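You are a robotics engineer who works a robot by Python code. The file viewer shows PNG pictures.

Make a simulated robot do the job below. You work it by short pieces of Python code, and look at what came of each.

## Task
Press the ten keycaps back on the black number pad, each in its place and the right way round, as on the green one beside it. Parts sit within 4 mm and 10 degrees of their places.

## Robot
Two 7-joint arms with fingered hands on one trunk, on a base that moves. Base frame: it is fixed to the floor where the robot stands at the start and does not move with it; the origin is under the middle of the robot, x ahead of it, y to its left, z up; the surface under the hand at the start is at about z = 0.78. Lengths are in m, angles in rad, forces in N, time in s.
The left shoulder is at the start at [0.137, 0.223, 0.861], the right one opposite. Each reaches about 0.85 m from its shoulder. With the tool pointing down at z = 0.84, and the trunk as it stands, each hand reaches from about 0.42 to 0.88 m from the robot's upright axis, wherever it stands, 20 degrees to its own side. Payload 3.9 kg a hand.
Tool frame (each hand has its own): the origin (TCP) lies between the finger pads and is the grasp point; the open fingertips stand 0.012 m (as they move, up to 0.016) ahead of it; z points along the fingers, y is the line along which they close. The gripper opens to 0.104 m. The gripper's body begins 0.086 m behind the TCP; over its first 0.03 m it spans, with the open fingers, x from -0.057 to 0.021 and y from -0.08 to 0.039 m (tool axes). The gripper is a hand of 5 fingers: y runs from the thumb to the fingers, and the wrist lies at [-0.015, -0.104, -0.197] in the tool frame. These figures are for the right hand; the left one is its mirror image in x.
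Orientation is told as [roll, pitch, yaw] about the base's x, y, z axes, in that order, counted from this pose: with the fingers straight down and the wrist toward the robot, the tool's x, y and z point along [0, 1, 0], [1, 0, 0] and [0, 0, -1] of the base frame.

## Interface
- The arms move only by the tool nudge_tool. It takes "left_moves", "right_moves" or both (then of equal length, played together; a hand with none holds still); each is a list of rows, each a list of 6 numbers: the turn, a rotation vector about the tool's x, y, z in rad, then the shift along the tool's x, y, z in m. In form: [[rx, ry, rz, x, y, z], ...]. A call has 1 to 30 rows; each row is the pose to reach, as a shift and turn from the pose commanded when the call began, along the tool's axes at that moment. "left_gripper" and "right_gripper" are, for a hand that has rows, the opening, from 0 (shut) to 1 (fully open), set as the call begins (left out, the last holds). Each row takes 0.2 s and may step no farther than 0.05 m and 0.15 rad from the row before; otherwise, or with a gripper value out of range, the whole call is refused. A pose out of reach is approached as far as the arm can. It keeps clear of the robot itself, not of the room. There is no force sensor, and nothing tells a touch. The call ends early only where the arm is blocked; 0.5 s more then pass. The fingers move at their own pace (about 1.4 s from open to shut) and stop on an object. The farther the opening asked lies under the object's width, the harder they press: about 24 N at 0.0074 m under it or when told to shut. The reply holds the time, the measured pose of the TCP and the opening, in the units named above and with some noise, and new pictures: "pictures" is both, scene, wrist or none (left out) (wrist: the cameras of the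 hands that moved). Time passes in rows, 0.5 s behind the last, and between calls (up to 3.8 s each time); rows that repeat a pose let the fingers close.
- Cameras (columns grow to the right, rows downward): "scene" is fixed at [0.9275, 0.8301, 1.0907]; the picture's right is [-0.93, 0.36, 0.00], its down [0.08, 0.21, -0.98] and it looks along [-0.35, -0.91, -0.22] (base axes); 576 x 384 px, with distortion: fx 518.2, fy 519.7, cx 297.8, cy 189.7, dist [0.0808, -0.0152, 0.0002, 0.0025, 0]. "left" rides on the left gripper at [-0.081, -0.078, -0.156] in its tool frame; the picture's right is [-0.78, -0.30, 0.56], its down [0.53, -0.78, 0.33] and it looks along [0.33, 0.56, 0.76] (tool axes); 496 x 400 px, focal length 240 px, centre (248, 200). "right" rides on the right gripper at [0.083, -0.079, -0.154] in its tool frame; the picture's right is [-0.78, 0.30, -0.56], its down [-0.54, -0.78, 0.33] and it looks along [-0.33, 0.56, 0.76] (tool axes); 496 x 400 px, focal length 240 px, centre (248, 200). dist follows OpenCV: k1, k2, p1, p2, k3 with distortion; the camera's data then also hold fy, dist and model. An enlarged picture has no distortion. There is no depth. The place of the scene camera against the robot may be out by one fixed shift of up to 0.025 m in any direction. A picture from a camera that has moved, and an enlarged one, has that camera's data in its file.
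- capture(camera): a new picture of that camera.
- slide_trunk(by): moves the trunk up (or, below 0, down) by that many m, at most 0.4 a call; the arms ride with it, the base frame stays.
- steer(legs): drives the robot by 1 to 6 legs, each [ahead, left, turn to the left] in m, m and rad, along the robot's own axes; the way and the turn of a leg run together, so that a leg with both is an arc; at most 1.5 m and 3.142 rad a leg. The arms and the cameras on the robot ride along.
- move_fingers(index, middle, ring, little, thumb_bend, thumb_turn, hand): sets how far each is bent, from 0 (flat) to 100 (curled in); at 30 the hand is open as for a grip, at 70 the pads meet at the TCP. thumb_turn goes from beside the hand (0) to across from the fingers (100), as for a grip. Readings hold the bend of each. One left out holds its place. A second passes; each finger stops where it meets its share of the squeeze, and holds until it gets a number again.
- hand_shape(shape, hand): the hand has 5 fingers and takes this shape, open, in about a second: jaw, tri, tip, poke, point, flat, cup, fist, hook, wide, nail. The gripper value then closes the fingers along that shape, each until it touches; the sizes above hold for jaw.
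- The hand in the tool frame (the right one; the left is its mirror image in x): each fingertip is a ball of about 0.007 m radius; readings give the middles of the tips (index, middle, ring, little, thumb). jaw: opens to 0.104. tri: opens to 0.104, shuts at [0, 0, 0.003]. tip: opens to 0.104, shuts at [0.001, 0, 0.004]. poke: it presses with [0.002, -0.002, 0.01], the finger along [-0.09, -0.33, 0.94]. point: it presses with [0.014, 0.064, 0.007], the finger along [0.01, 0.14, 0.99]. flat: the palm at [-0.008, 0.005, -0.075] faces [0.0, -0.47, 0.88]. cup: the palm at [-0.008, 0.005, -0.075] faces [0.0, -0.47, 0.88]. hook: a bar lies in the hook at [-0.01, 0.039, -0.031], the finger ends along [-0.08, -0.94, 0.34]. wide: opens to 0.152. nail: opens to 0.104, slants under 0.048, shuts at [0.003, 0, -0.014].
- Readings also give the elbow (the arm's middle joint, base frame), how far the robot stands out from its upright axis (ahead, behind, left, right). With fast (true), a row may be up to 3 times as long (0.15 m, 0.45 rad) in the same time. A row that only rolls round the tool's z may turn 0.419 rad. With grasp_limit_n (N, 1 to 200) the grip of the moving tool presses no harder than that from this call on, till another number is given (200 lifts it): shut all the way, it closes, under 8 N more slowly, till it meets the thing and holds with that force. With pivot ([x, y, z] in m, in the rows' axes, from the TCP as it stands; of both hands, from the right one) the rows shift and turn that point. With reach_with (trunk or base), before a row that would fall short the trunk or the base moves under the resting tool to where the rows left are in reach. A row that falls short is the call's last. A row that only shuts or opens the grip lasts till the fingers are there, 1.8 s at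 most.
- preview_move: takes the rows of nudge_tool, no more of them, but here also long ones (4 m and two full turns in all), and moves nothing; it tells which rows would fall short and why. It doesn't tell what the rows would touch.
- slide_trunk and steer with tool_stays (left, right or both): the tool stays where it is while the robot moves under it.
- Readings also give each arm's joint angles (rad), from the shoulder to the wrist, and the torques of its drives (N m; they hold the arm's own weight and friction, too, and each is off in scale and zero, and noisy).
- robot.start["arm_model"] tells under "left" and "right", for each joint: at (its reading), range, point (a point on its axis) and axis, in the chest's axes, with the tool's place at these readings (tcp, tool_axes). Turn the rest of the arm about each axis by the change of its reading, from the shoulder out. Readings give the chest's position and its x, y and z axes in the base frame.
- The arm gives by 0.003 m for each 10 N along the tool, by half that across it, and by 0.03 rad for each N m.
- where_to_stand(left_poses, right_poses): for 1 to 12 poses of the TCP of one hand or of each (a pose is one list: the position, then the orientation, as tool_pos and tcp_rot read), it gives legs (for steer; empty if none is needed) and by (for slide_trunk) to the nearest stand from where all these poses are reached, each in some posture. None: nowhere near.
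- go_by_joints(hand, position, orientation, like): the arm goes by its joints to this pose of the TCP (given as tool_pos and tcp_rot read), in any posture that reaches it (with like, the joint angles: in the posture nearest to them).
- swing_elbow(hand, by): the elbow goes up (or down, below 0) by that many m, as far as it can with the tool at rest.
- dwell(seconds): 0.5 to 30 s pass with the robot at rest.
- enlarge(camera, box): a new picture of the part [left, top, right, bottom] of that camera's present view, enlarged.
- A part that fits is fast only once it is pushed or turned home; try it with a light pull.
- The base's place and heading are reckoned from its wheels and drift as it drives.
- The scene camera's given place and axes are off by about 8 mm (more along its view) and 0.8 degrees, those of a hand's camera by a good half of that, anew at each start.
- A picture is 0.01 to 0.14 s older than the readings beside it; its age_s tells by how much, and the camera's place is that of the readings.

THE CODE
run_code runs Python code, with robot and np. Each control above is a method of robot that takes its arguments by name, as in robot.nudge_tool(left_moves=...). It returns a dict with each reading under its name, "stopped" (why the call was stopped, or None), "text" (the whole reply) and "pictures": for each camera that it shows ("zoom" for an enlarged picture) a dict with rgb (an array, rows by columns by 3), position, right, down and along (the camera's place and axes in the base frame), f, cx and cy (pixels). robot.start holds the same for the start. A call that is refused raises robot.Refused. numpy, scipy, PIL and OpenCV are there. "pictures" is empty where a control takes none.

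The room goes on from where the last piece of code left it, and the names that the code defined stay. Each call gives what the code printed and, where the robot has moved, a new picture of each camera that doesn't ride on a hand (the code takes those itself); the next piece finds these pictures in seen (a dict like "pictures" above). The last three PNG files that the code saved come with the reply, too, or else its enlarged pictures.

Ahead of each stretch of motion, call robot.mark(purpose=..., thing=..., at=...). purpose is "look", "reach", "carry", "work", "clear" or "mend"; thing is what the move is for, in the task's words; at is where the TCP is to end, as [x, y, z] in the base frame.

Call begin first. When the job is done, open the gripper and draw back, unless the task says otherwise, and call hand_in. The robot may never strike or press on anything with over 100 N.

Request:
begin()

```text
The code runs in /workdir/runs/start0.
time_s: 0.0
left_tool_pos: [0.5239, 0.2203, 1.0725]
left_tcp_rot: [0.0, 0.0, -0.001]
left_finger_gap: 0.1036
left_shape: jaw
left_bend: [30.0, 30.0, 30.0, 30.0, 30.0, 97.0]
left_fingertips: [[-0.0059, 0.0578, 0.0026], [0.0112, 0.0593, 0.0039], [0.0277, 0.0593, 0.0003], [0.0432, 0.0573, -0.0196], [-0.0002, -0.0589, 0.0022]]
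left_joint angles: [2.77, 0.686, -1.182, 1.464, 1.588, -2.014, 0.794]
left_joint torques: [11.57, -3.64, 4.28, -1.62, -0.7, 0.61, 0.34]
left_elbow: [0.3314, 0.4175, 1.0455]
right_tool_pos: [0.506, -0.2802, 1.0186]
right_tcp_rot: [0.001, 0.002, 0.001]
right_finger_gap: 0.1035
right_shape: jaw
right_bend: [30.0, 30.0, 30.0, 30.0, 30.0, 97.0]
right_fingertips: [[0.0058, 0.0574, 0.0029], [-0.0115, 0.0595, 0.0041], [-0.0274, 0.0592, 0.0001], [-0.0427, 0.0572, -0.0192], [0.0, -0.059, 0.0018]]
right_joint angles: [2.635, 0.913, -1.086, 1.691, -1.55, 2.014, -2.367]
right_joint torques: [10.18, -4.49, 4.06, -2.0, -0.44, -0.66, 0.01]
right_elbow: [0.3138, -0.4725, 0.9877]
trunk travel left (down, up): [-0.025, 0.366]
robot x, y, heading: [-0.0013, 0.0034, -0.002]
stands out: [0.6, 0.462, 0.493, 0.549]
chest position: [0.1048, -0.0015, 0.878]
chest axes: [[0.8896, 0.0002, -0.4568], [0.0, 1.0, 0.0003], [0.4568, -0.0003, 0.8896]]
at 0 s; pictures: scene
```

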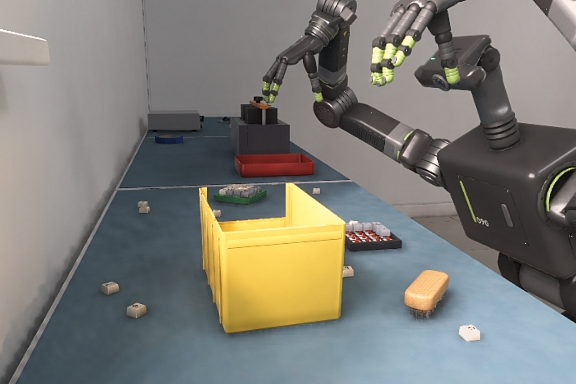

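```python
from PIL import Image
import json
print(robot.start.keys())
print(json.dumps(robot.start['arm_model'],default=str))
def save(p,name,scale=1):
    im=Image.fromarray(np.asarray(p['rgb']).astype(np.uint8))
    if scale!=1: im=im.resize((int(im.width*scale),int(im.height*scale)),Image.LANCZOS)
    im.save(name)
pics={}
for c in ['scene','left','right']:
    r=robot.capture(camera=c)
    print(r['text'])
    p=r['pictures'][c]; pics[c]=p
    print({k:v for k,v in p.items() if k!='rgb'})
    save(p,f'{c}0.png',2)
```

```text
dict_keys(['stopped', 'text', 'time_s', 'left_tool_pos', 'left_tcp_rot', 'left_finger_gap', 'left_shape', 'left_bend', 'left_fingertips', 'left_joint angles', 'left_joint torques', 'left_elbow', 'right_tool_pos', 'right_tcp_rot', 'right_finger_gap', 'right_shape', 'right_bend', 'right_fingertips', 'right_joint angles', 'right_joint torques', 'right_elbow', 'trunk travel left (down, up)', 'robot x, y, heading', 'stands out', 'chest position', 'chest axes', 'pictures', 'arm_model'])
{"left": {"at": [2.76984, 0.68626, -1.18211, 1.46433, 1.58877, -2.01394, 0.79447], "range": [[-1.15192, 2.96706], [-0.40143, 2.56563], [-2.56563, 2.56563], [0.03491, 2.51327], [-2.86234, 2.86234], [-2.00713, 2.00713], [-3.00197, 3.00197]], "point": [[0.0368, 0.1538, -0.0005], [0.0368, 0.2233, -0.0005], [0.0642, 0.2856, 0.0704], [0.1252, 0.4166, 0.2496], [0.1202, 0.3684, 0.3357], [0.0972, 0.2359, 0.4913], [0.1467, 0.2359, 0.4674]], "axis": [[-0.0001, -1.0, 0.0003], [-0.933, 0.0002, 0.36], [-0.2786, -0.6338, -0.7216], [0.9498, -0.2934, -0.1091], [0.1121, 0.6443, -0.7565], [-0.3091, -0.7009, -0.6428], [-0.9013, 0.0002, 0.4333]], "slides": [false, false, false, false, false, false, false], "tcp": [0.2805, 0.2209, 0.364], "tool_axes": [[0.0, 1.0, -0.0003], [0.8884, 0.0001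, 0.459], [0.459, -0.0003, -0.8884]]}, "right": {"at": [2.63562, 0.91316, -1.08577, 1.69122, -1.55003, 2.01394, -2.36719], "range": [[-1.15192, 2.96706], [-0.40143, 2.56563], [-2.56563, 2.56563], [0.03491, 2.51327], [-2.86234, 2.86234], [-2.00713, 2.00713], [-3.00197, 3.00197]], "point": [[0.0367, -0.1533, -0.0004], [0.0367, -0.2228, -0.0003], [0.0657, -0.3005, 0.0523], [0.1317, -0.4712, 0.192], [0.1271, -0.4244, 0.2789], [0.1053, -0.2944, 0.4367], [0.1548, -0.2944, 0.4129]], "axis": [[-0.0001, -1.0, 0.0003], [0.8764, -0.0003, -0.4816], [0.2943, -0.7913, 0.5359], [-0.9531, -0.2848, 0.1028], [-0.1062, 0.6322, 0.7675], [-0.3034, 0.7144, -0.6305], [0.901, -0.0002, -0.4338]], "slides": [false, false, false, false, false, false, false], "tcp": [0.2885, -0.2795, 0.3093], "tool_axes": [[-0.0001, 1.0, -0.0007], [0.8887, 0.0004, 0.4585], [0.4585, -0.0005, -0.8887]]}}
taken
{'position': array([0.9275, 0.8301, 1.0907]), 'right': array([-0.9328,  0.3603,  0.    ]), 'down': array([ 0.0798,  0.2067, -0.9751]), 'along': array([-0.3513, -0.9096, -0.2216]), 'f': 518.2, 'cx': 297.8, 'cy': 189.7, 'fy': 519.7, 'dist': array([ 0.0808, -0.0152,  0.0002,  0.0025,  0.    ]), 'model': 'radial', 'age_s': 0.045}
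taken
{'position': array([0.4488, 0.1381, 1.2282]), 'right': array([-0.2971, -0.7753, -0.5572]), 'down': array([-0.7769,  0.5357, -0.331 ]), 'along': array([ 0.5551,  0.3346, -0.7615]), 'f': 239.5, 'cx': 248.0, 'cy': 200.0, 'age_s': 0.029}
taken
{'position': array([ 0.4264, -0.1972,  1.1741]), 'right': array([ 0.2965, -0.7764,  0.5561]), 'down': array([-0.7783, -0.534 , -0.3304]), 'along': array([ 0.5536, -0.3348, -0.7626]), 'f': 239.5, 'cx': 248.0, 'cy': 200.0, 'age_s': 0.014}
at 0 s; pictures: scene0.png, left0.png, right0.png
```

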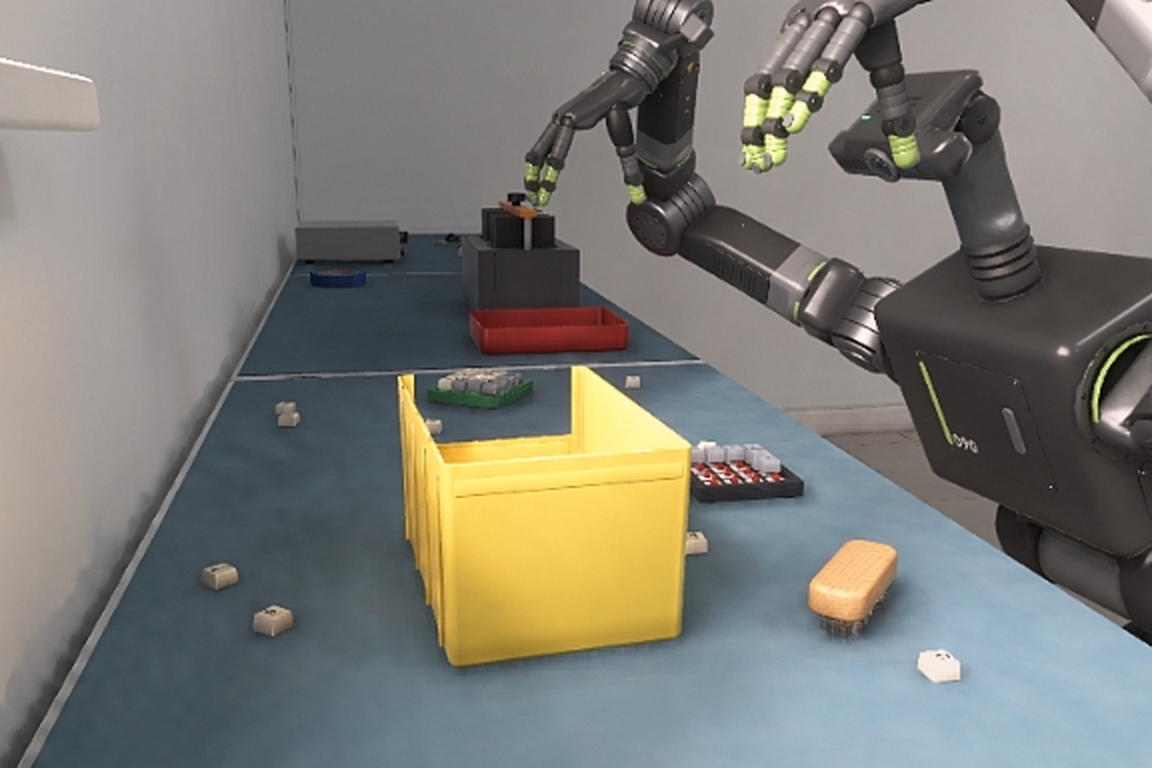

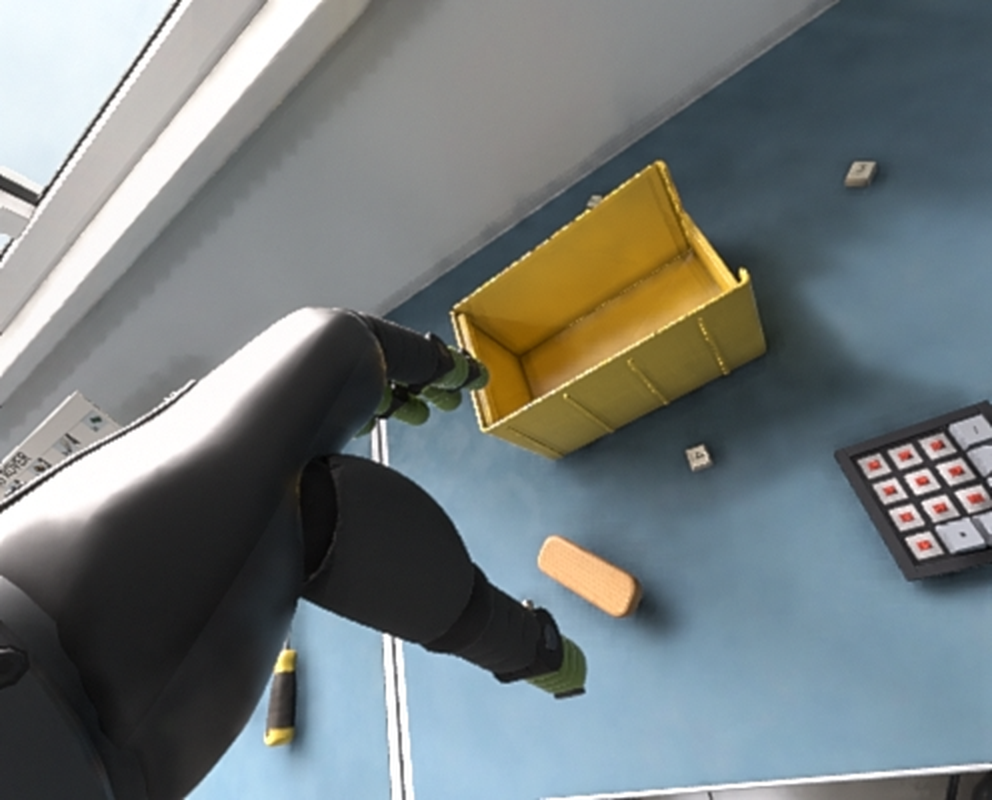

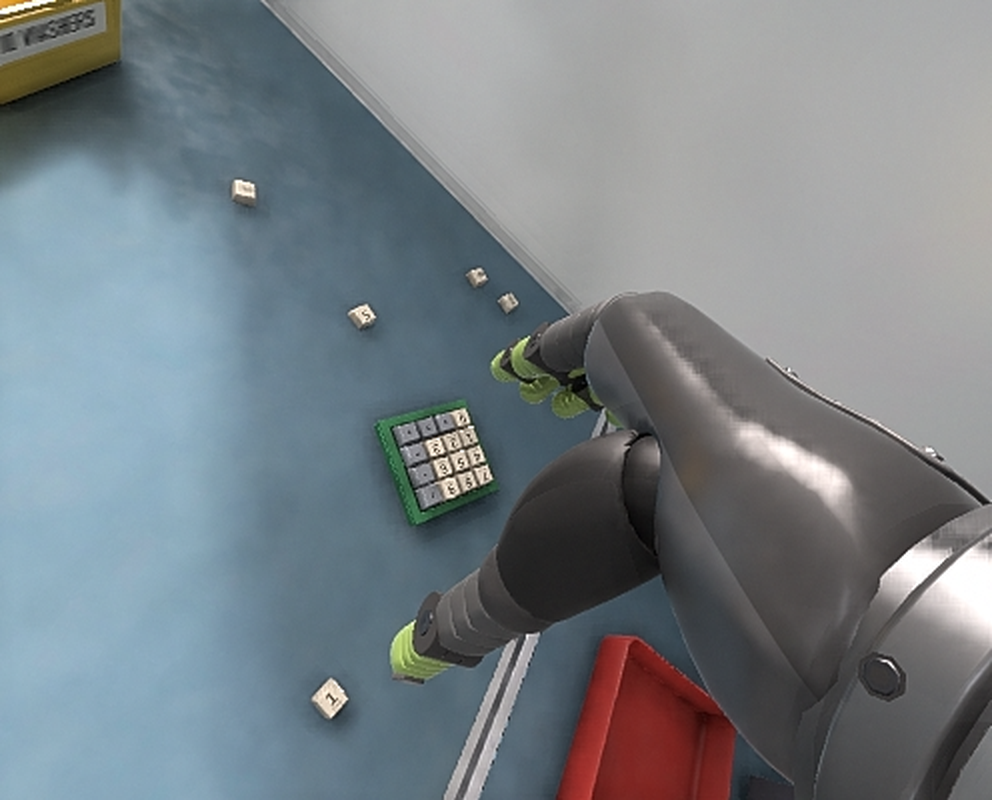

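```python
import cv2
def zoom(cam,box,name=None):
    r=robot.enlarge(camera=cam,box=list(map(float,box)))
    p=r['pictures']['zoom']
    if name: save(p,name)
    return p
zg=zoom('right',[180,190,260,270],'zg.png')
print({k:(v if k!='rgb' else v.shape) for k,v in zg.items()})
zb=zoom('left',[406,190,496,300],'zb.png')
print({k:(v if k!='rgb' else v.shape) for k,v in zb.items()})
zs=zoom('scene',[325,200,421,264],'zs.png')
print({k:(v if k!='rgb' else v.shape) for k,v in zs.items()})
```

```text
{'position': array([ 0.4264, -0.1972,  1.1741]), 'right': array([ 0.2965, -0.7764,  0.5561]), 'down': array([-0.7783, -0.534 , -0.3304]), 'along': array([ 0.5536, -0.3348, -0.7626]), 'f': 1197.6, 'cx': 388.0, 'cy': 50.0, 'age_s': 0.014, 'rgb': (400, 496, 3)}
{'position': array([0.4488, 0.1381, 1.2282]), 'right': array([-0.2971, -0.7753, -0.5572]), 'down': array([-0.7769,  0.5357, -0.331 ]), 'along': array([ 0.5551,  0.3346, -0.7615]), 'f': 871.0, 'cx': -405.8, 'cy': 36.4, 'age_s': 0.029, 'rgb': (400, 496, 3)}
{'position': array([0.9275, 0.8301, 1.0907]), 'right': array([-0.9328,  0.3603,  0.    ]), 'down': array([ 0.0798,  0.2067, -0.9751]), 'along': array([-0.3513, -0.9096, -0.2216]), 'f': 3125.4, 'cx': -163.1, 'cy': -61.7, 'age_s': 0.045, 'rgb': (384, 576, 3)}
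at 0 s; pictures: zg.png, zb.png, zs.png
```

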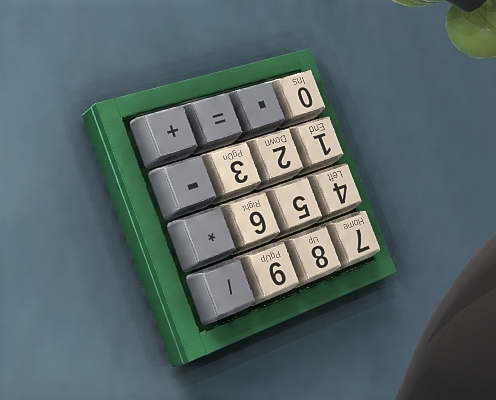

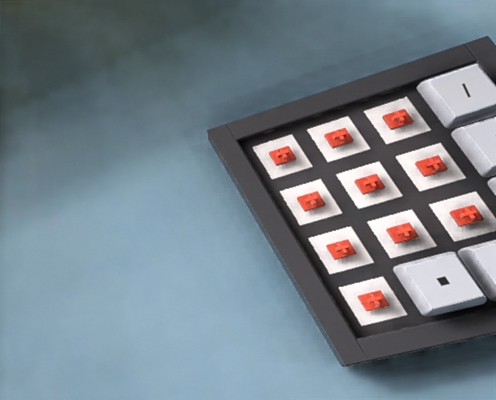

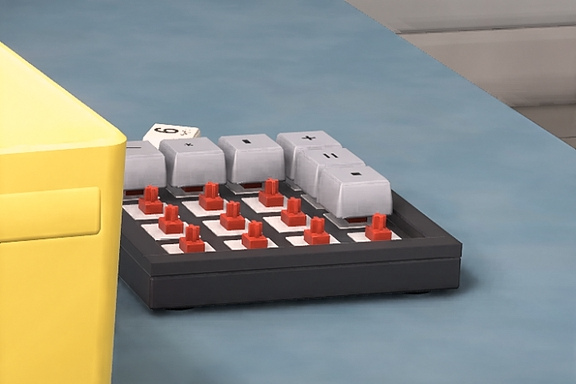

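```python
def ray(p,u,v):
    if 'dist' in p and p.get('dist') is not None and np.any(p['dist']):
        K=np.array([[p['f'],0,p['cx']],[0,p.get('fy',p['f']),p['cy']],[0,0,1]])
        xy=cv2.undistortPoints(np.array([[[u,v]]],float),K,np.array(p['dist']))[0,0]
    else:
        xy=[(u-p['cx'])/p['f'],(v-p['cy'])/p.get('fy',p['f'])]
    d=p['right']*xy[0]+p['down']*xy[1]+p['along']
    return np.array(p['position']),d/np.linalg.norm(d)
def hit(p,u,v,z):
    o,d=ray(p,u,v); return o+d*(z-o[2])/d[2]
def proj(p,P):
    P=np.asarray(P,float)-p['position']
    M=np.array([p['right'],p['down'],p['along']]).T
    c=P@np.linalg.inv(M).T
    x=c[...,0]/c[...,2]; y=c[...,1]/c[...,2]
    if 'dist' in p and np.any(p['dist']):
        k1,k2,p1,p2,k3=p['dist']; r2=x*x+y*y; s=1+k1*r2+k2*r2**2+k3*r2**3
        x,y=x*s+2*p1*x*y+p2*(r2+2*x*x), y*s+p1*(r2+2*y*y)+2*p2*x*y
    u=p['f']*x+p['cx']; v=p.get('fy',p['f'])*y+p['cy']
    u=np.where(c[...,2]>0,u,-1e4)
    return np.stack([u,v],-1)
def ortho(p,x0,x1,y0,y1,z,res,grid=None):
    # picture: up=+x, left=+y
    xs=np.arange(x1,x0,-res); ys=np.arange(y1,y0,-res)
    X,Y=np.meshgrid(xs,ys,indexing='ij')
    uv=proj(p,np.stack([X,Y,np.full_like(X,z)],-1)).astype(np.float32)
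    im=cv2.remap(np.ascontiguousarray(p['rgb']).astype(np.uint8),uv[...,0]-0.5,uv[...,1]-0.5,cv2.INTER_CUBIC)
    if grid:
        for gx in np.arange(np.ceil(x0/grid),np.floor(x1/grid)+1)*grid:
            r=int(round((x1-gx)/res)); 
            ov=im.copy(); cv2.line(ov,(0,r),(im.shape[1],r),(255,255,0),1); im=cv2.addWeighted(ov,.35,im,.65,0); cv2.putText(im,f'{gx:.2f}',(2,r-2),0,0.4,(255,255,0),1)
        for gy in np.arange(np.ceil(y0/grid),np.floor(y1/grid)+1)*grid:
            c=int(round((y1-gy)/res)); 
            ov=im.copy(); cv2.line(ov,(c,0),(c,im.shape[0]),(255,255,0),1); im=cv2.addWeighted(ov,.35,im,.65,0); cv2.putText(im,f'{gy:.2f}',(c+2,12),0,0.4,(255,255,0),1)
    return im
def sv(im,name): Image.fromarray(im).save(name)
for c in pics:
    sv(ortho(pics[c],0.25,1.05,-0.6,0.6,0.78,0.001,0.1),f'o_{c}.png')
```

```text
at 0 s; pictures: o_scene.png, o_left.png, o_right.png
```

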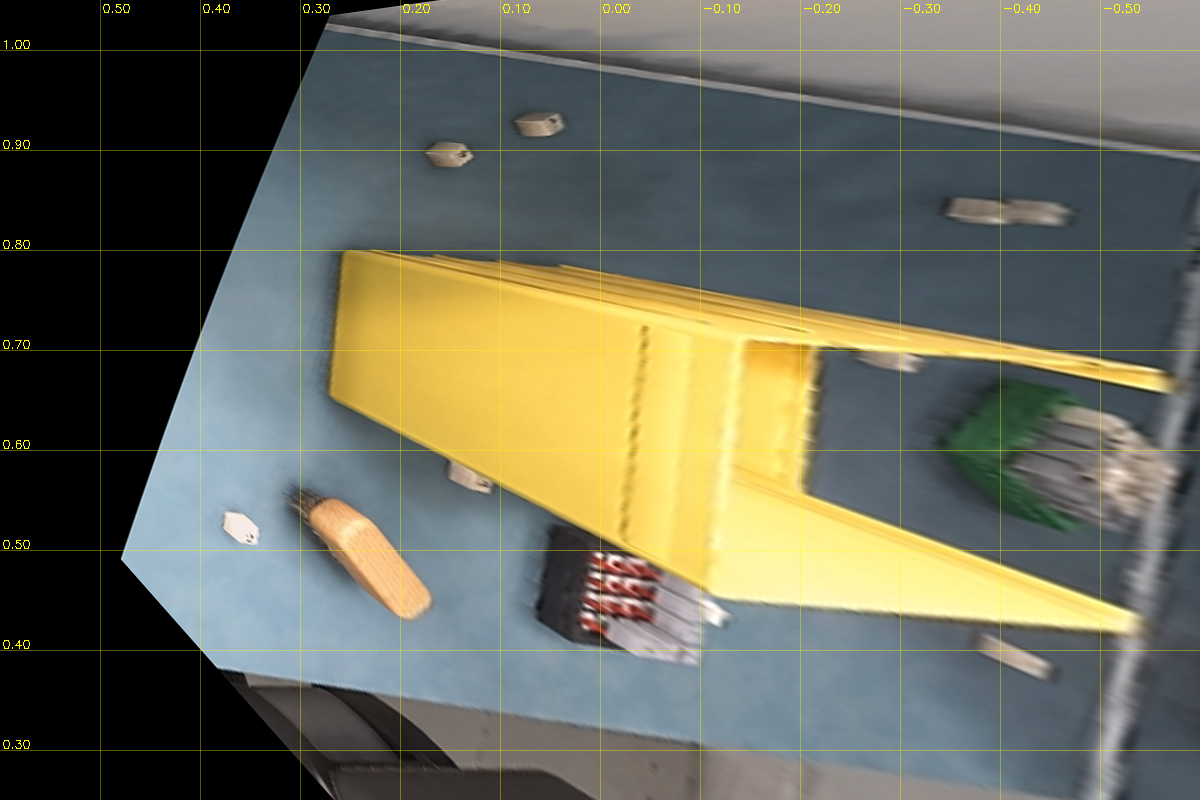

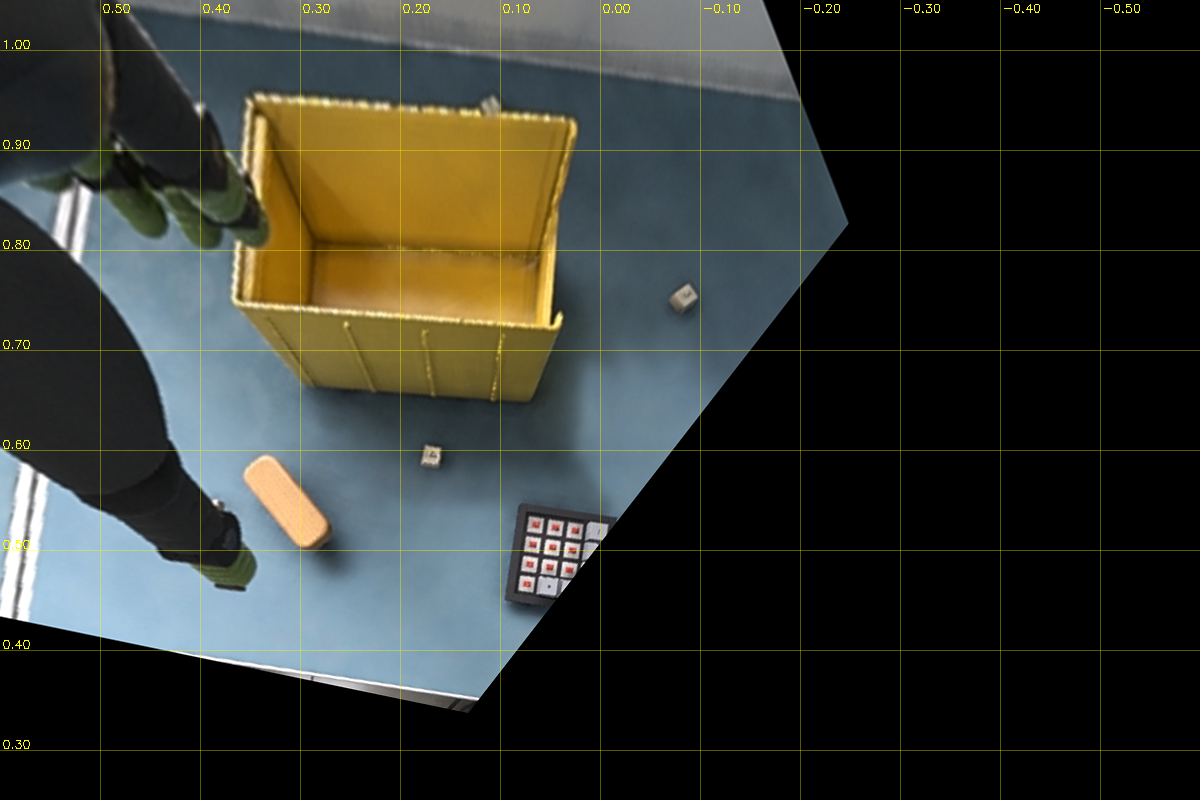

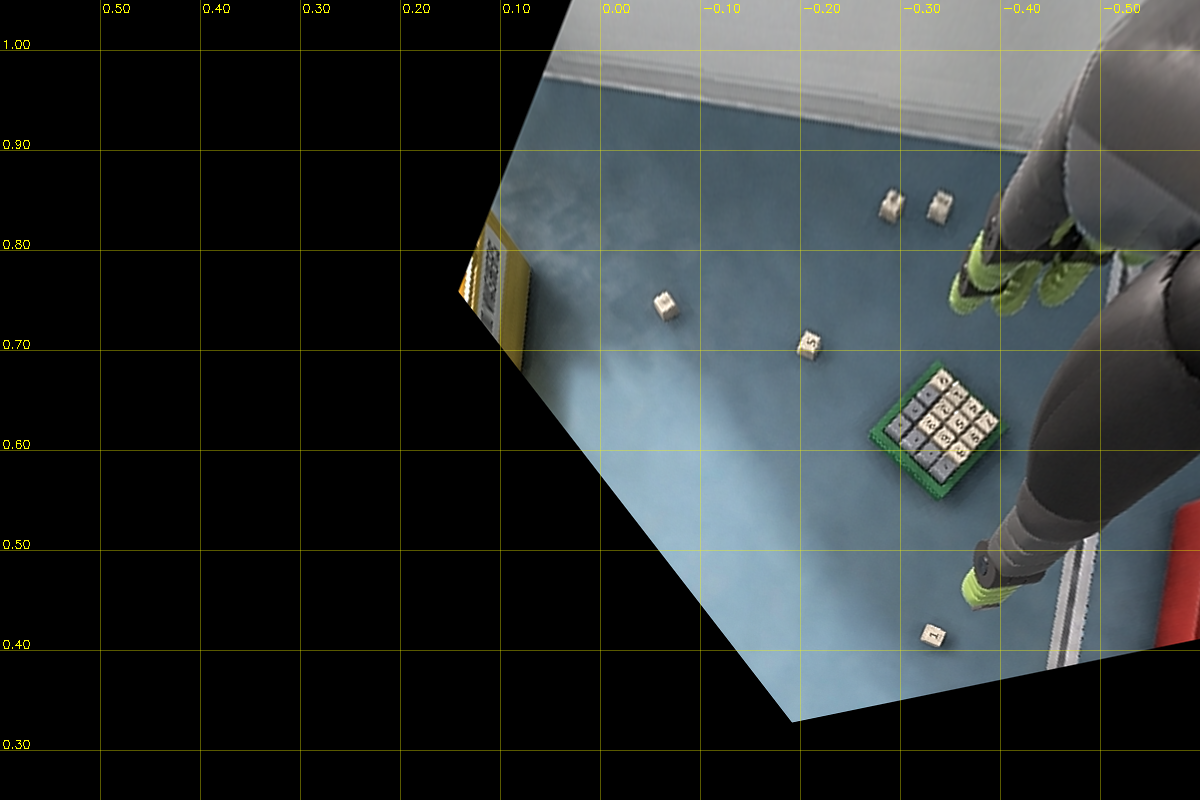

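```python
def zat(cam,u,v,w=None):
    W,H=(576,384) if cam=='scene' else (496,400)
    w=w or W/6
    h=w*H/W
    l=min(max(u-w/2,0),W-w); t=min(max(v-h/2,0),H-h)
    return zoom(cam,[l,t,l+w,t+h])
def crop(p,P,s=60,k=3):
    u,v=proj(p,P); im=Image.fromarray(p['rgb'].astype(np.uint8))
    return np.array(im.crop((int(u-s),int(v-s),int(u+s),int(v+s))).resize((2*s*k,2*s*k),Image.BICUBIC))
items=[('left',430,86),('left',348,229),('left',297,100),('right',121,95),('right',181,158),('right',238,138),('right',254,151),('right',164,349),('scene',110,288),('scene',136,310),('scene',469,332),('scene',347,271),('scene',353,222),('scene',143,207),('scene',316,191),('scene',216,213)]
Z0=[]
tiles=[]
for c,u,v in items:
    p=zat(c,u,v); Z0.append(p)
    P=hit(pics[c],u,v,0.79)
    print(c,u,v,P.round(3))
    tiles.append(crop(p,P,50,3))
sv(np.vstack([np.hstack(tiles[i*4:i*4+4]) for i in range(4)]),'tiles.png')
```

```text
left 430 86 [ 0.747 -0.079  0.79 ]
left 348 229 [0.592 0.17  0.79 ]
left 297 100 [0.935 0.11  0.79 ]
right 121 95 [ 0.737 -0.066  0.79 ]
right 181 158 [ 0.697 -0.208  0.79 ]
right 238 138 [ 0.834 -0.287  0.79 ]
right 254 151 [ 0.833 -0.335  0.79 ]
right 164 349 [ 0.415 -0.328  0.79 ]
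scene 110 288 [0.926 0.086 0.79 ]
scene 136 310 [0.898 0.172 0.79 ]
scene 469 332 [0.535 0.373 0.79 ]
scene 347 271 [0.584 0.151 0.79 ]
scene 353 222 [ 0.453 -0.085  0.79 ]
scene 143 207 [ 0.843 -0.366  0.79 ]
scene 316 191 [ 0.412 -0.373  0.79 ]
scene 216 213 [ 0.7   -0.255  0.79 ]
at 0 s; pictures: tiles.png
```

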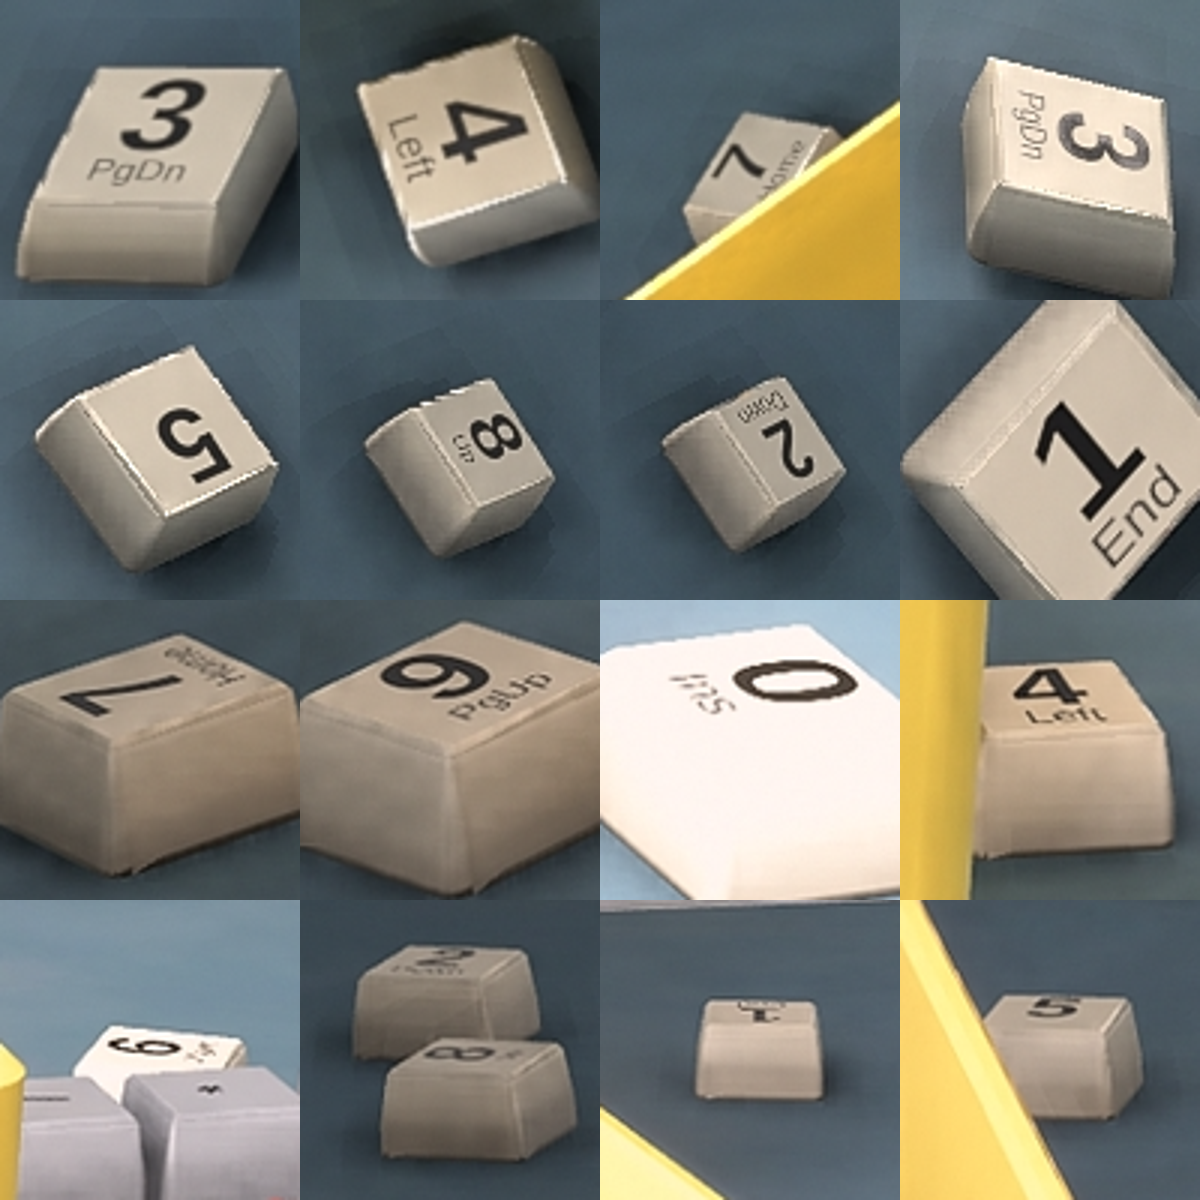

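```python
tiles=[]
for (c,u,v),p in zip(items,Z0):
    P=hit(pics[c],u,v,0.795)
    tiles.append(ortho(p,P[0]-0.03,P[0]+0.03,P[1]-0.03,P[1]+0.03,0.795,0.0002)[:300,:300])
sv(np.vstack([np.hstack(tiles[i*4:i*4+4]) for i in range(4)]),'tiles.png')
a=zat('scene',385,68); b=zat('scene',452,70); c_=zat('scene',272,88); d=zat('scene',315,92)
sv(np.vstack([np.hstack([a['rgb'],b['rgb']]),np.hstack([c_['rgb'],d['rgb']])]),'fing.png')
a=zat('right',210,325); b=zat('right',270,188); c_=zat('left',280,330); d=zat('left',215,190)
sv(np.vstack([np.hstack([a['rgb'],b['rgb']]),np.hstack([c_['rgb'],d['rgb']])]),'fing2.png')
```

```text
at 0 s; pictures: tiles.png, fing.png, fing2.png
```

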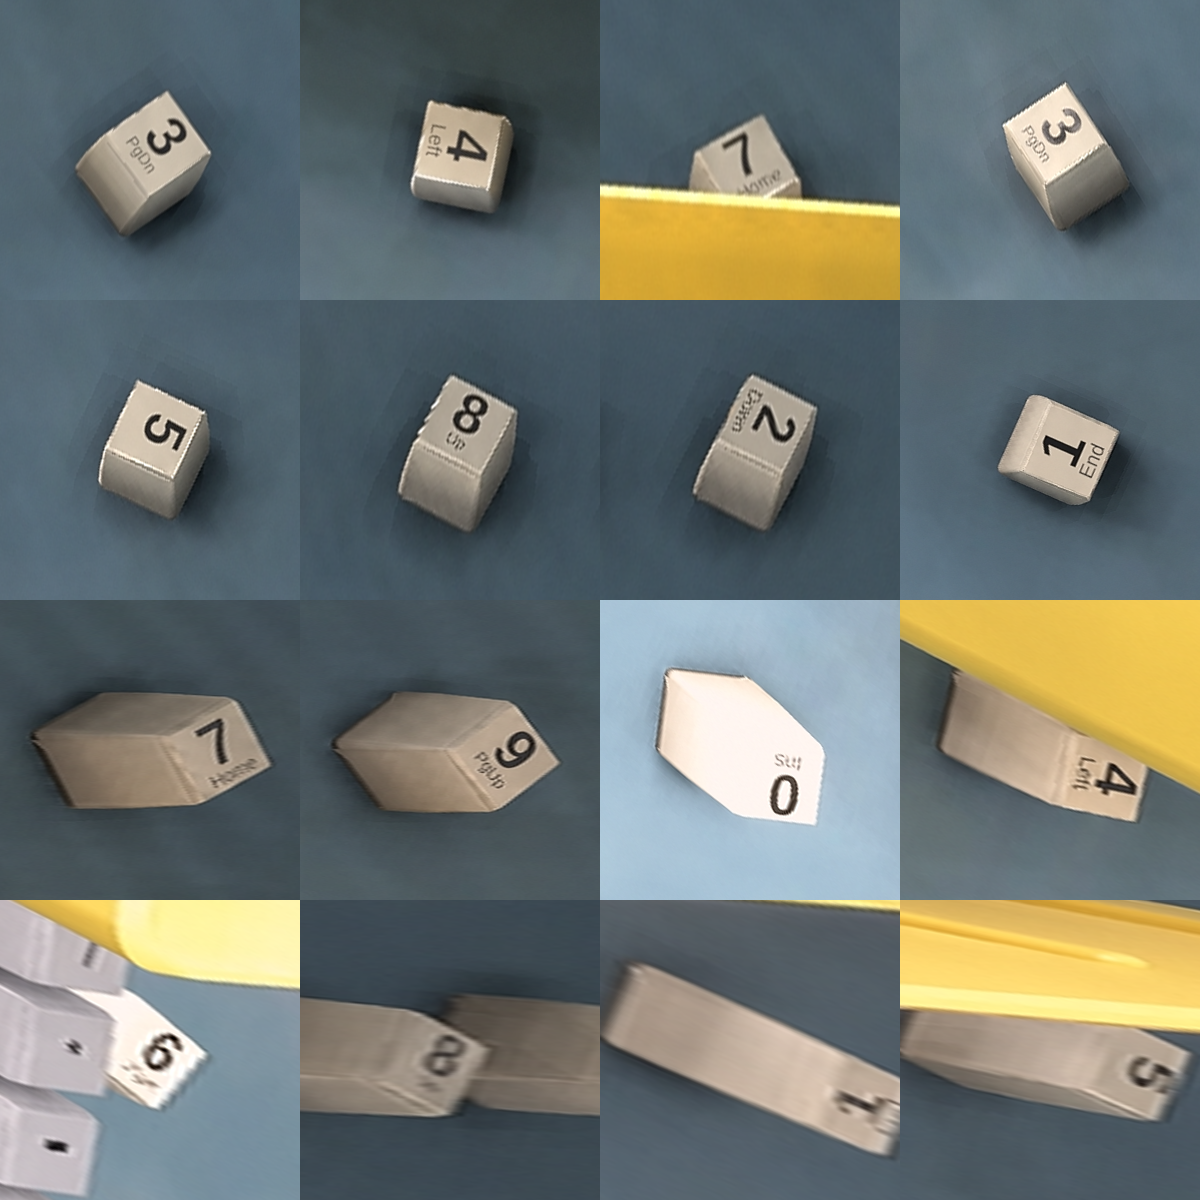

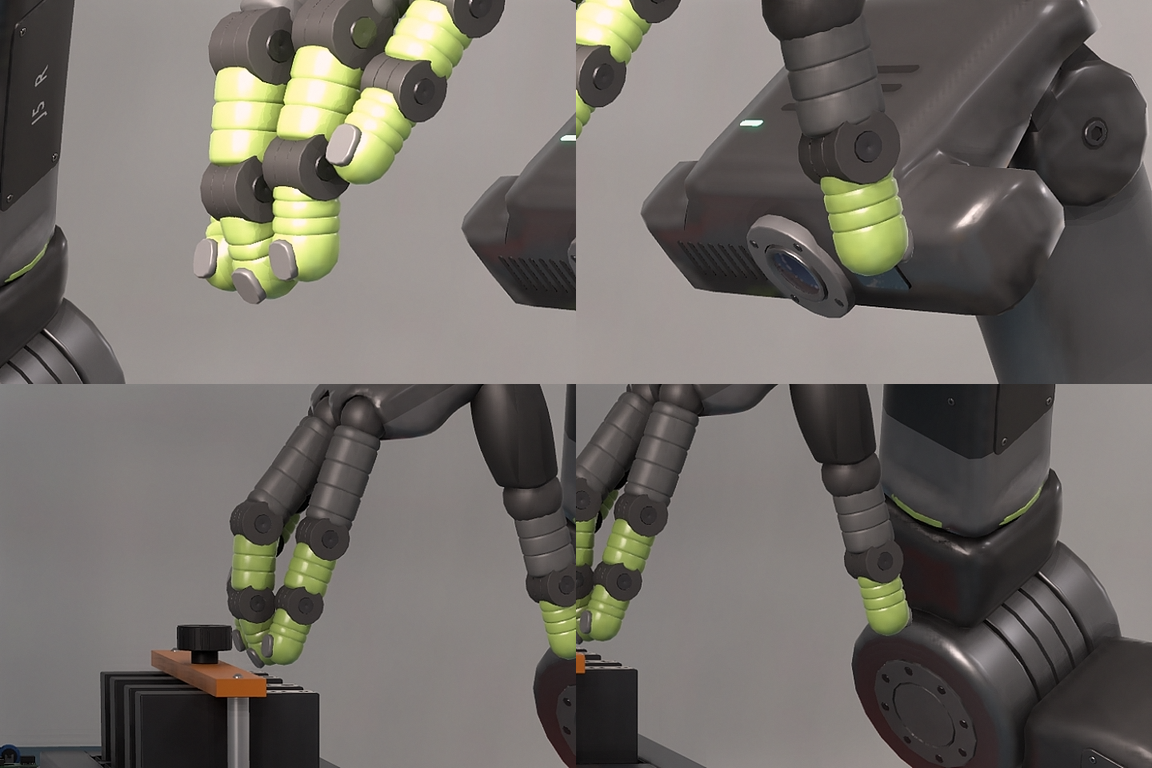

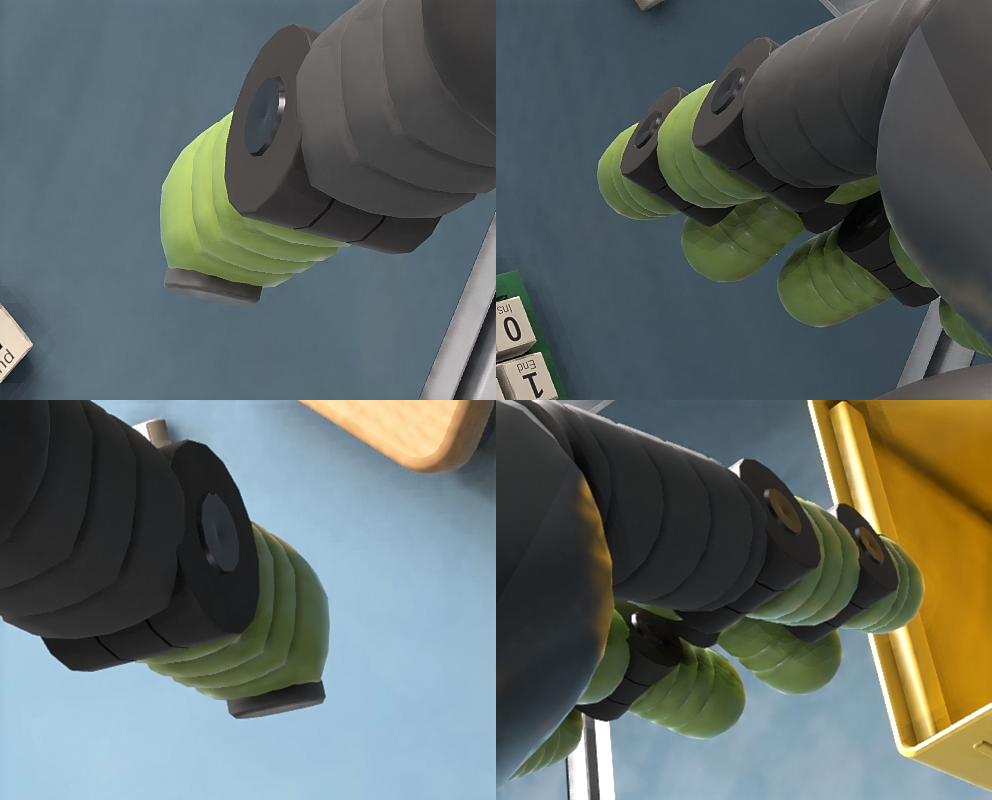

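```python
import time, os
print(os.cpu_count())
zb=zat('left',456,228); zb2=zat('left',456,262)
zs=zat('scene',365,235)
save(zb,'a.png',2); save(zb2,'b.png',2); save(zs,'c.png',2)
```

```text
2
at 0 s; pictures: a.png, b.png, c.png
```

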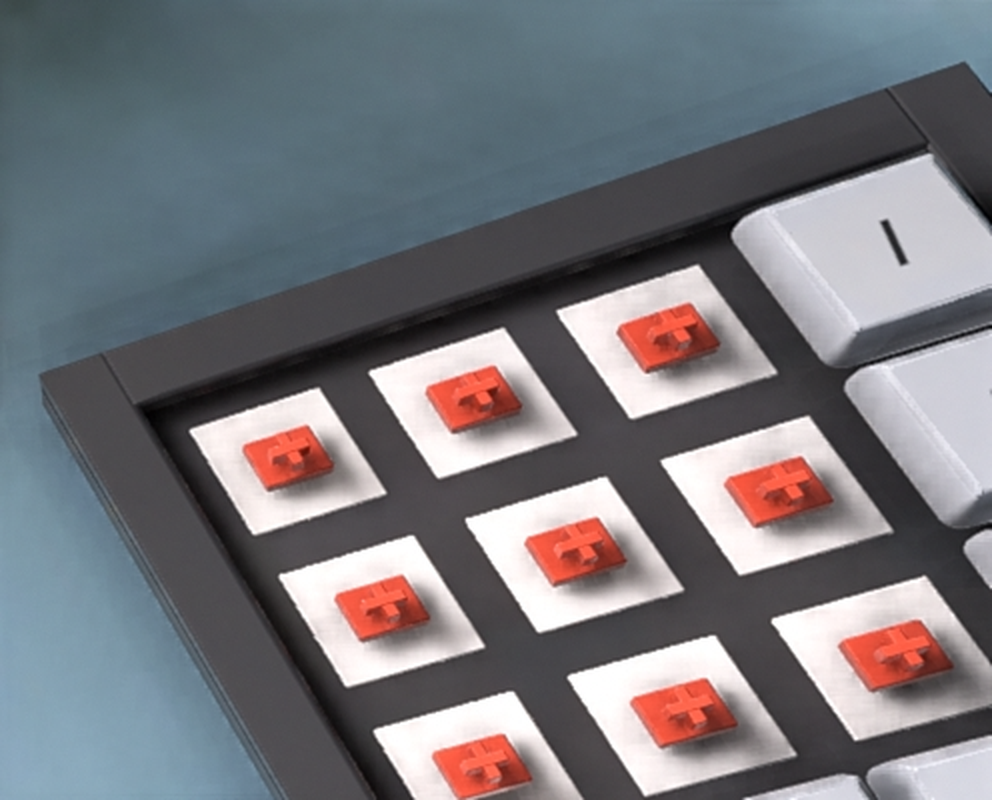

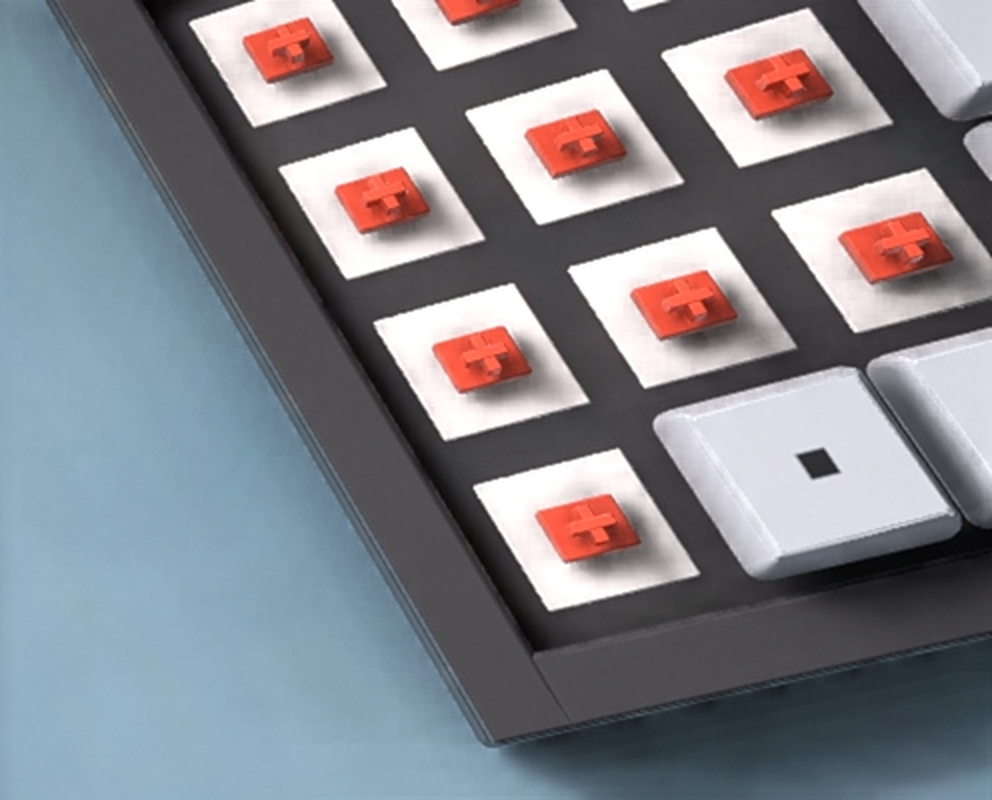

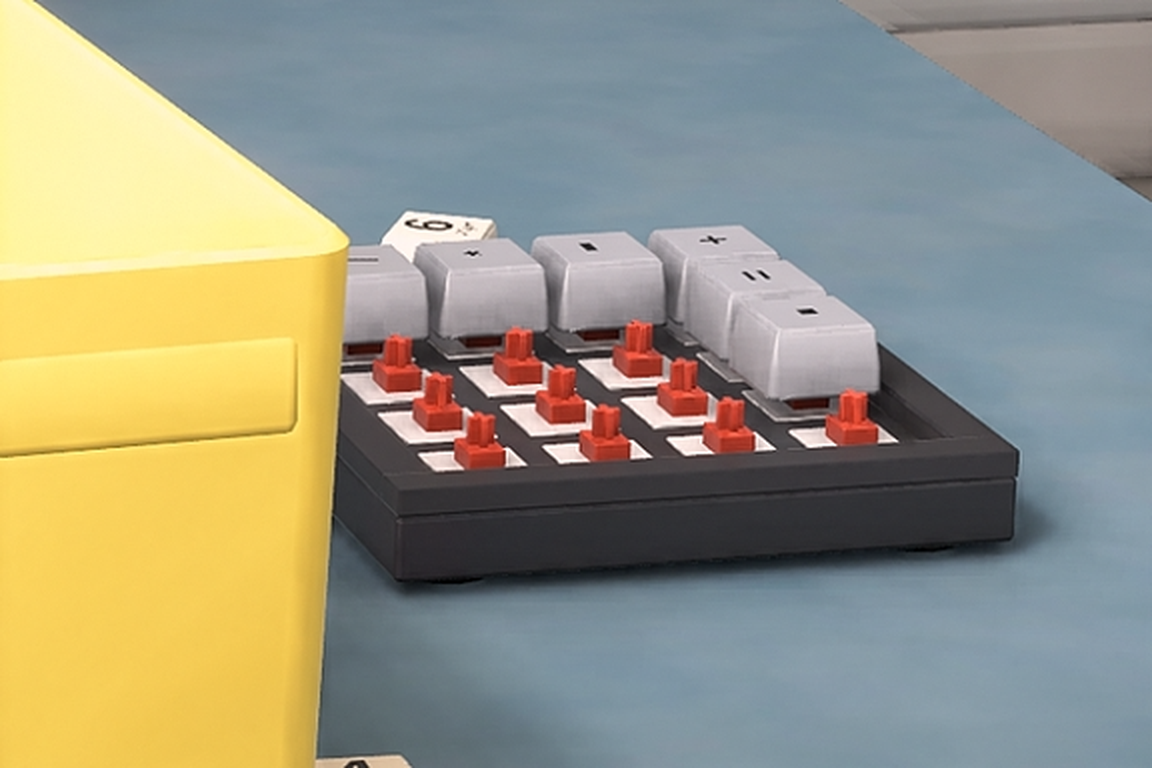

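```python
from scipy.optimize import least_squares
from scipy.spatial.transform import Rotation as Rot
from scipy.ndimage import map_coordinates, gaussian_filter
np.set_printoptions(precision=4,suppress=True,linewidth=160)
def rv(v): return Rot.from_rotvec(v).as_matrix()
def Rz(a): return rv([0,0,a])
PITCH=0.01905
KEY={'7':(0,0),'8':(1,0),'9':(2,0),'4':(0,1),'5':(1,1),'6':(2,1),'1':(0,2),'2':(1,2),'3':(2,2),'0':(0,3),'/':(3,0),'*':(3,1),'-':(3,2),'+':(3,3),'=':(2,3),'.':(1,3)}
def kxy(k): c,r=KEY[k]; return np.array([(1-r)*PITCH,(1-c)*PITCH,0.])
SG=np.array([[1,1],[1,-1],[-1,-1],[-1,1]],float)
def sq(k,h,z=0): return np.array([kxy(k)+[a*h,b*h,z] for a,b in SG])
def xf(q,P): return np.asarray(P)@(Rz(q[3])@rv([q[4],q[5],0]) if len(q)>4 else Rz(q[3])).T+q[:3]
obs=[(zb,'7',[(190,430),(319,388),(386,493),(252,535)]),(zb,'9',[(556,310),(698,265),(778,374),(632,419)]),(zb2,'0',[(473,486),(619,448),(700,574),(551,611)]),(zb2,'2',[(568,269),(715,228),(796,347),(644,388)])]
def res(x):
    return np.concatenate([(proj(p,xf(x[:6],sq(k,x[6])))-np.array(c)/2).ravel() for p,k,c in obs])
s=least_squares(res,[0.5,0.05,0.8,-0.14,0,0,0.0065],x_scale=[.001]*3+[.01]*3+[.001])
print(s.x,np.abs(s.fun).max())
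def gray(p,ch=None):
    im=p['rgb'].astype(float)
    return im.mean(2) if ch is None else im@np.array(ch,float)
def find_edges(p,g,A,B,n=10,rng=4,pol=0,t0=0.15,t1=0.85,thr=6):
    # A,B pixel ends; normal = left of A->B rotated; pol +1: brighter along the normal
    d=B-A; L=np.linalg.norm(d); d=d/L; nr=np.array([-d[1],d[0]])
    ts=np.linspace(t0,t1,n); ss=np.arange(-rng,rng+.01,0.25); out=[]
    H,W=g.shape
    for t in ts:
        c=A+(B-A)*t
        if not(rng+2<c[0]<W-rng-2 and rng+2<c[1]<H-rng-2): continue
        pr=np.mean([map_coordinates(g,[c[1]+o*d[1]+ss*nr[1]-.5,c[0]+o*d[0]+ss*nr[0]-.5],order=1) for o in(-1,0,1)],0)
        gr=np.gradient(gaussian_filter(pr,2,mode='nearest'),0.25); gr=np.abs(gr) if pol==0 else gr*pol
        i=np.argmax(gr)
        if i<2 or i>len(ss)-3 or gr[i]<thr: continue
        den=gr[i-1]-2*gr[i]+gr[i+1]; o=0.5*(gr[i-1]-gr[i+1])/den if den<0 else 0
        out.append(c+(ss[i]+o*0.25)*nr)
    return np.array(out).reshape(-1,2)
def line_res(A,B,pts):
    d=B-A; d=d/np.linalg.norm(d); return (pts-A)@np.array([-d[1],d[0]])
def pad_edges(p,q,h,keys,rng=4,thr=12):
    g=gray(p,[0,.5,.5]); E=[]
    for k in keys:
        C=sq(k,h); uv=proj(p,xf(q,C)); cen=uv.mean(0)
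        for i in range(4):
            A,B=uv[i],uv[(i+1)%4]; d=B-A; pol=np.sign((cen-A)@np.array([-d[1],d[0]]))
            pts=find_edges(p,g,A,B,8,rng,pol,thr=thr)
            if len(pts)>=2: E.append((k,i,pts))
    return E
DIG=list('0123456789')
x=s.x
EE=[(p,pad_edges(p,x[:6],x[6],DIG)) for p in (zb,zb2)]
def res2(x):
    o=[]
    for p,E in EE:
        for k,i,pts in E:
            uv=proj(p,xf(x[:6],sq(k,x[6]))); o.append(line_res(uv[i],uv[(i+1)%4],pts))
    return np.concatenate(o)
s=least_squares(res2,x,x_scale=[.001]*3+[.01]*3+[.001],loss='soft_l1',f_scale=0.3)
print(s.x*[1,1,1,57.3,57.3,57.3,1000],s.fun.std(),len(s.fun))
padL=s.x.copy()
```

```text
[ 0.5006  0.0519  0.7985 -0.148  -0.0055 -0.002   0.0069] 0.8505993182044449
[ 0.5006  0.0519  0.7983 -8.4999 -0.4144 -0.1136  6.9803] 0.13051275989083774 524
at 0 s; pictures: none, as the robot has not moved
```

```python
def big(p,u,v,s=70,k=4,grid=True):
    im=Image.fromarray(p['rgb'].astype(np.uint8)); u=int(u);v=int(v)
    a=np.array(im.crop((u-s,v-s,u+s,v+s)).resize((2*s*k,2*s*k),Image.BICUBIC))
    cv2.putText(a,f'o=({u-s},{v-s}) k={k}',(4,14),0,0.5,(255,255,0),1)
    return a
T=[]
for i in (0,1,3,7):
    c,u,v=items[i]; P=hit(pics[c],u,v,0.79); uv=proj(Z0[i],P); T.append(big(Z0[i],*uv))
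sv(np.vstack([np.hstack(T[:2]),np.hstack(T[2:])]),'a.png')
T=[]
for i in (8,9,11,14):
    c,u,v=items[i]; P=hit(pics[c],u,v,0.79); uv=proj(Z0[i],P); T.append(big(Z0[i],*uv))
sv(np.vstack([np.hstack(T[:2]),np.hstack(T[2:])]),'b.png')
```

```text
at 0 s; pictures: a.png, b.png
```

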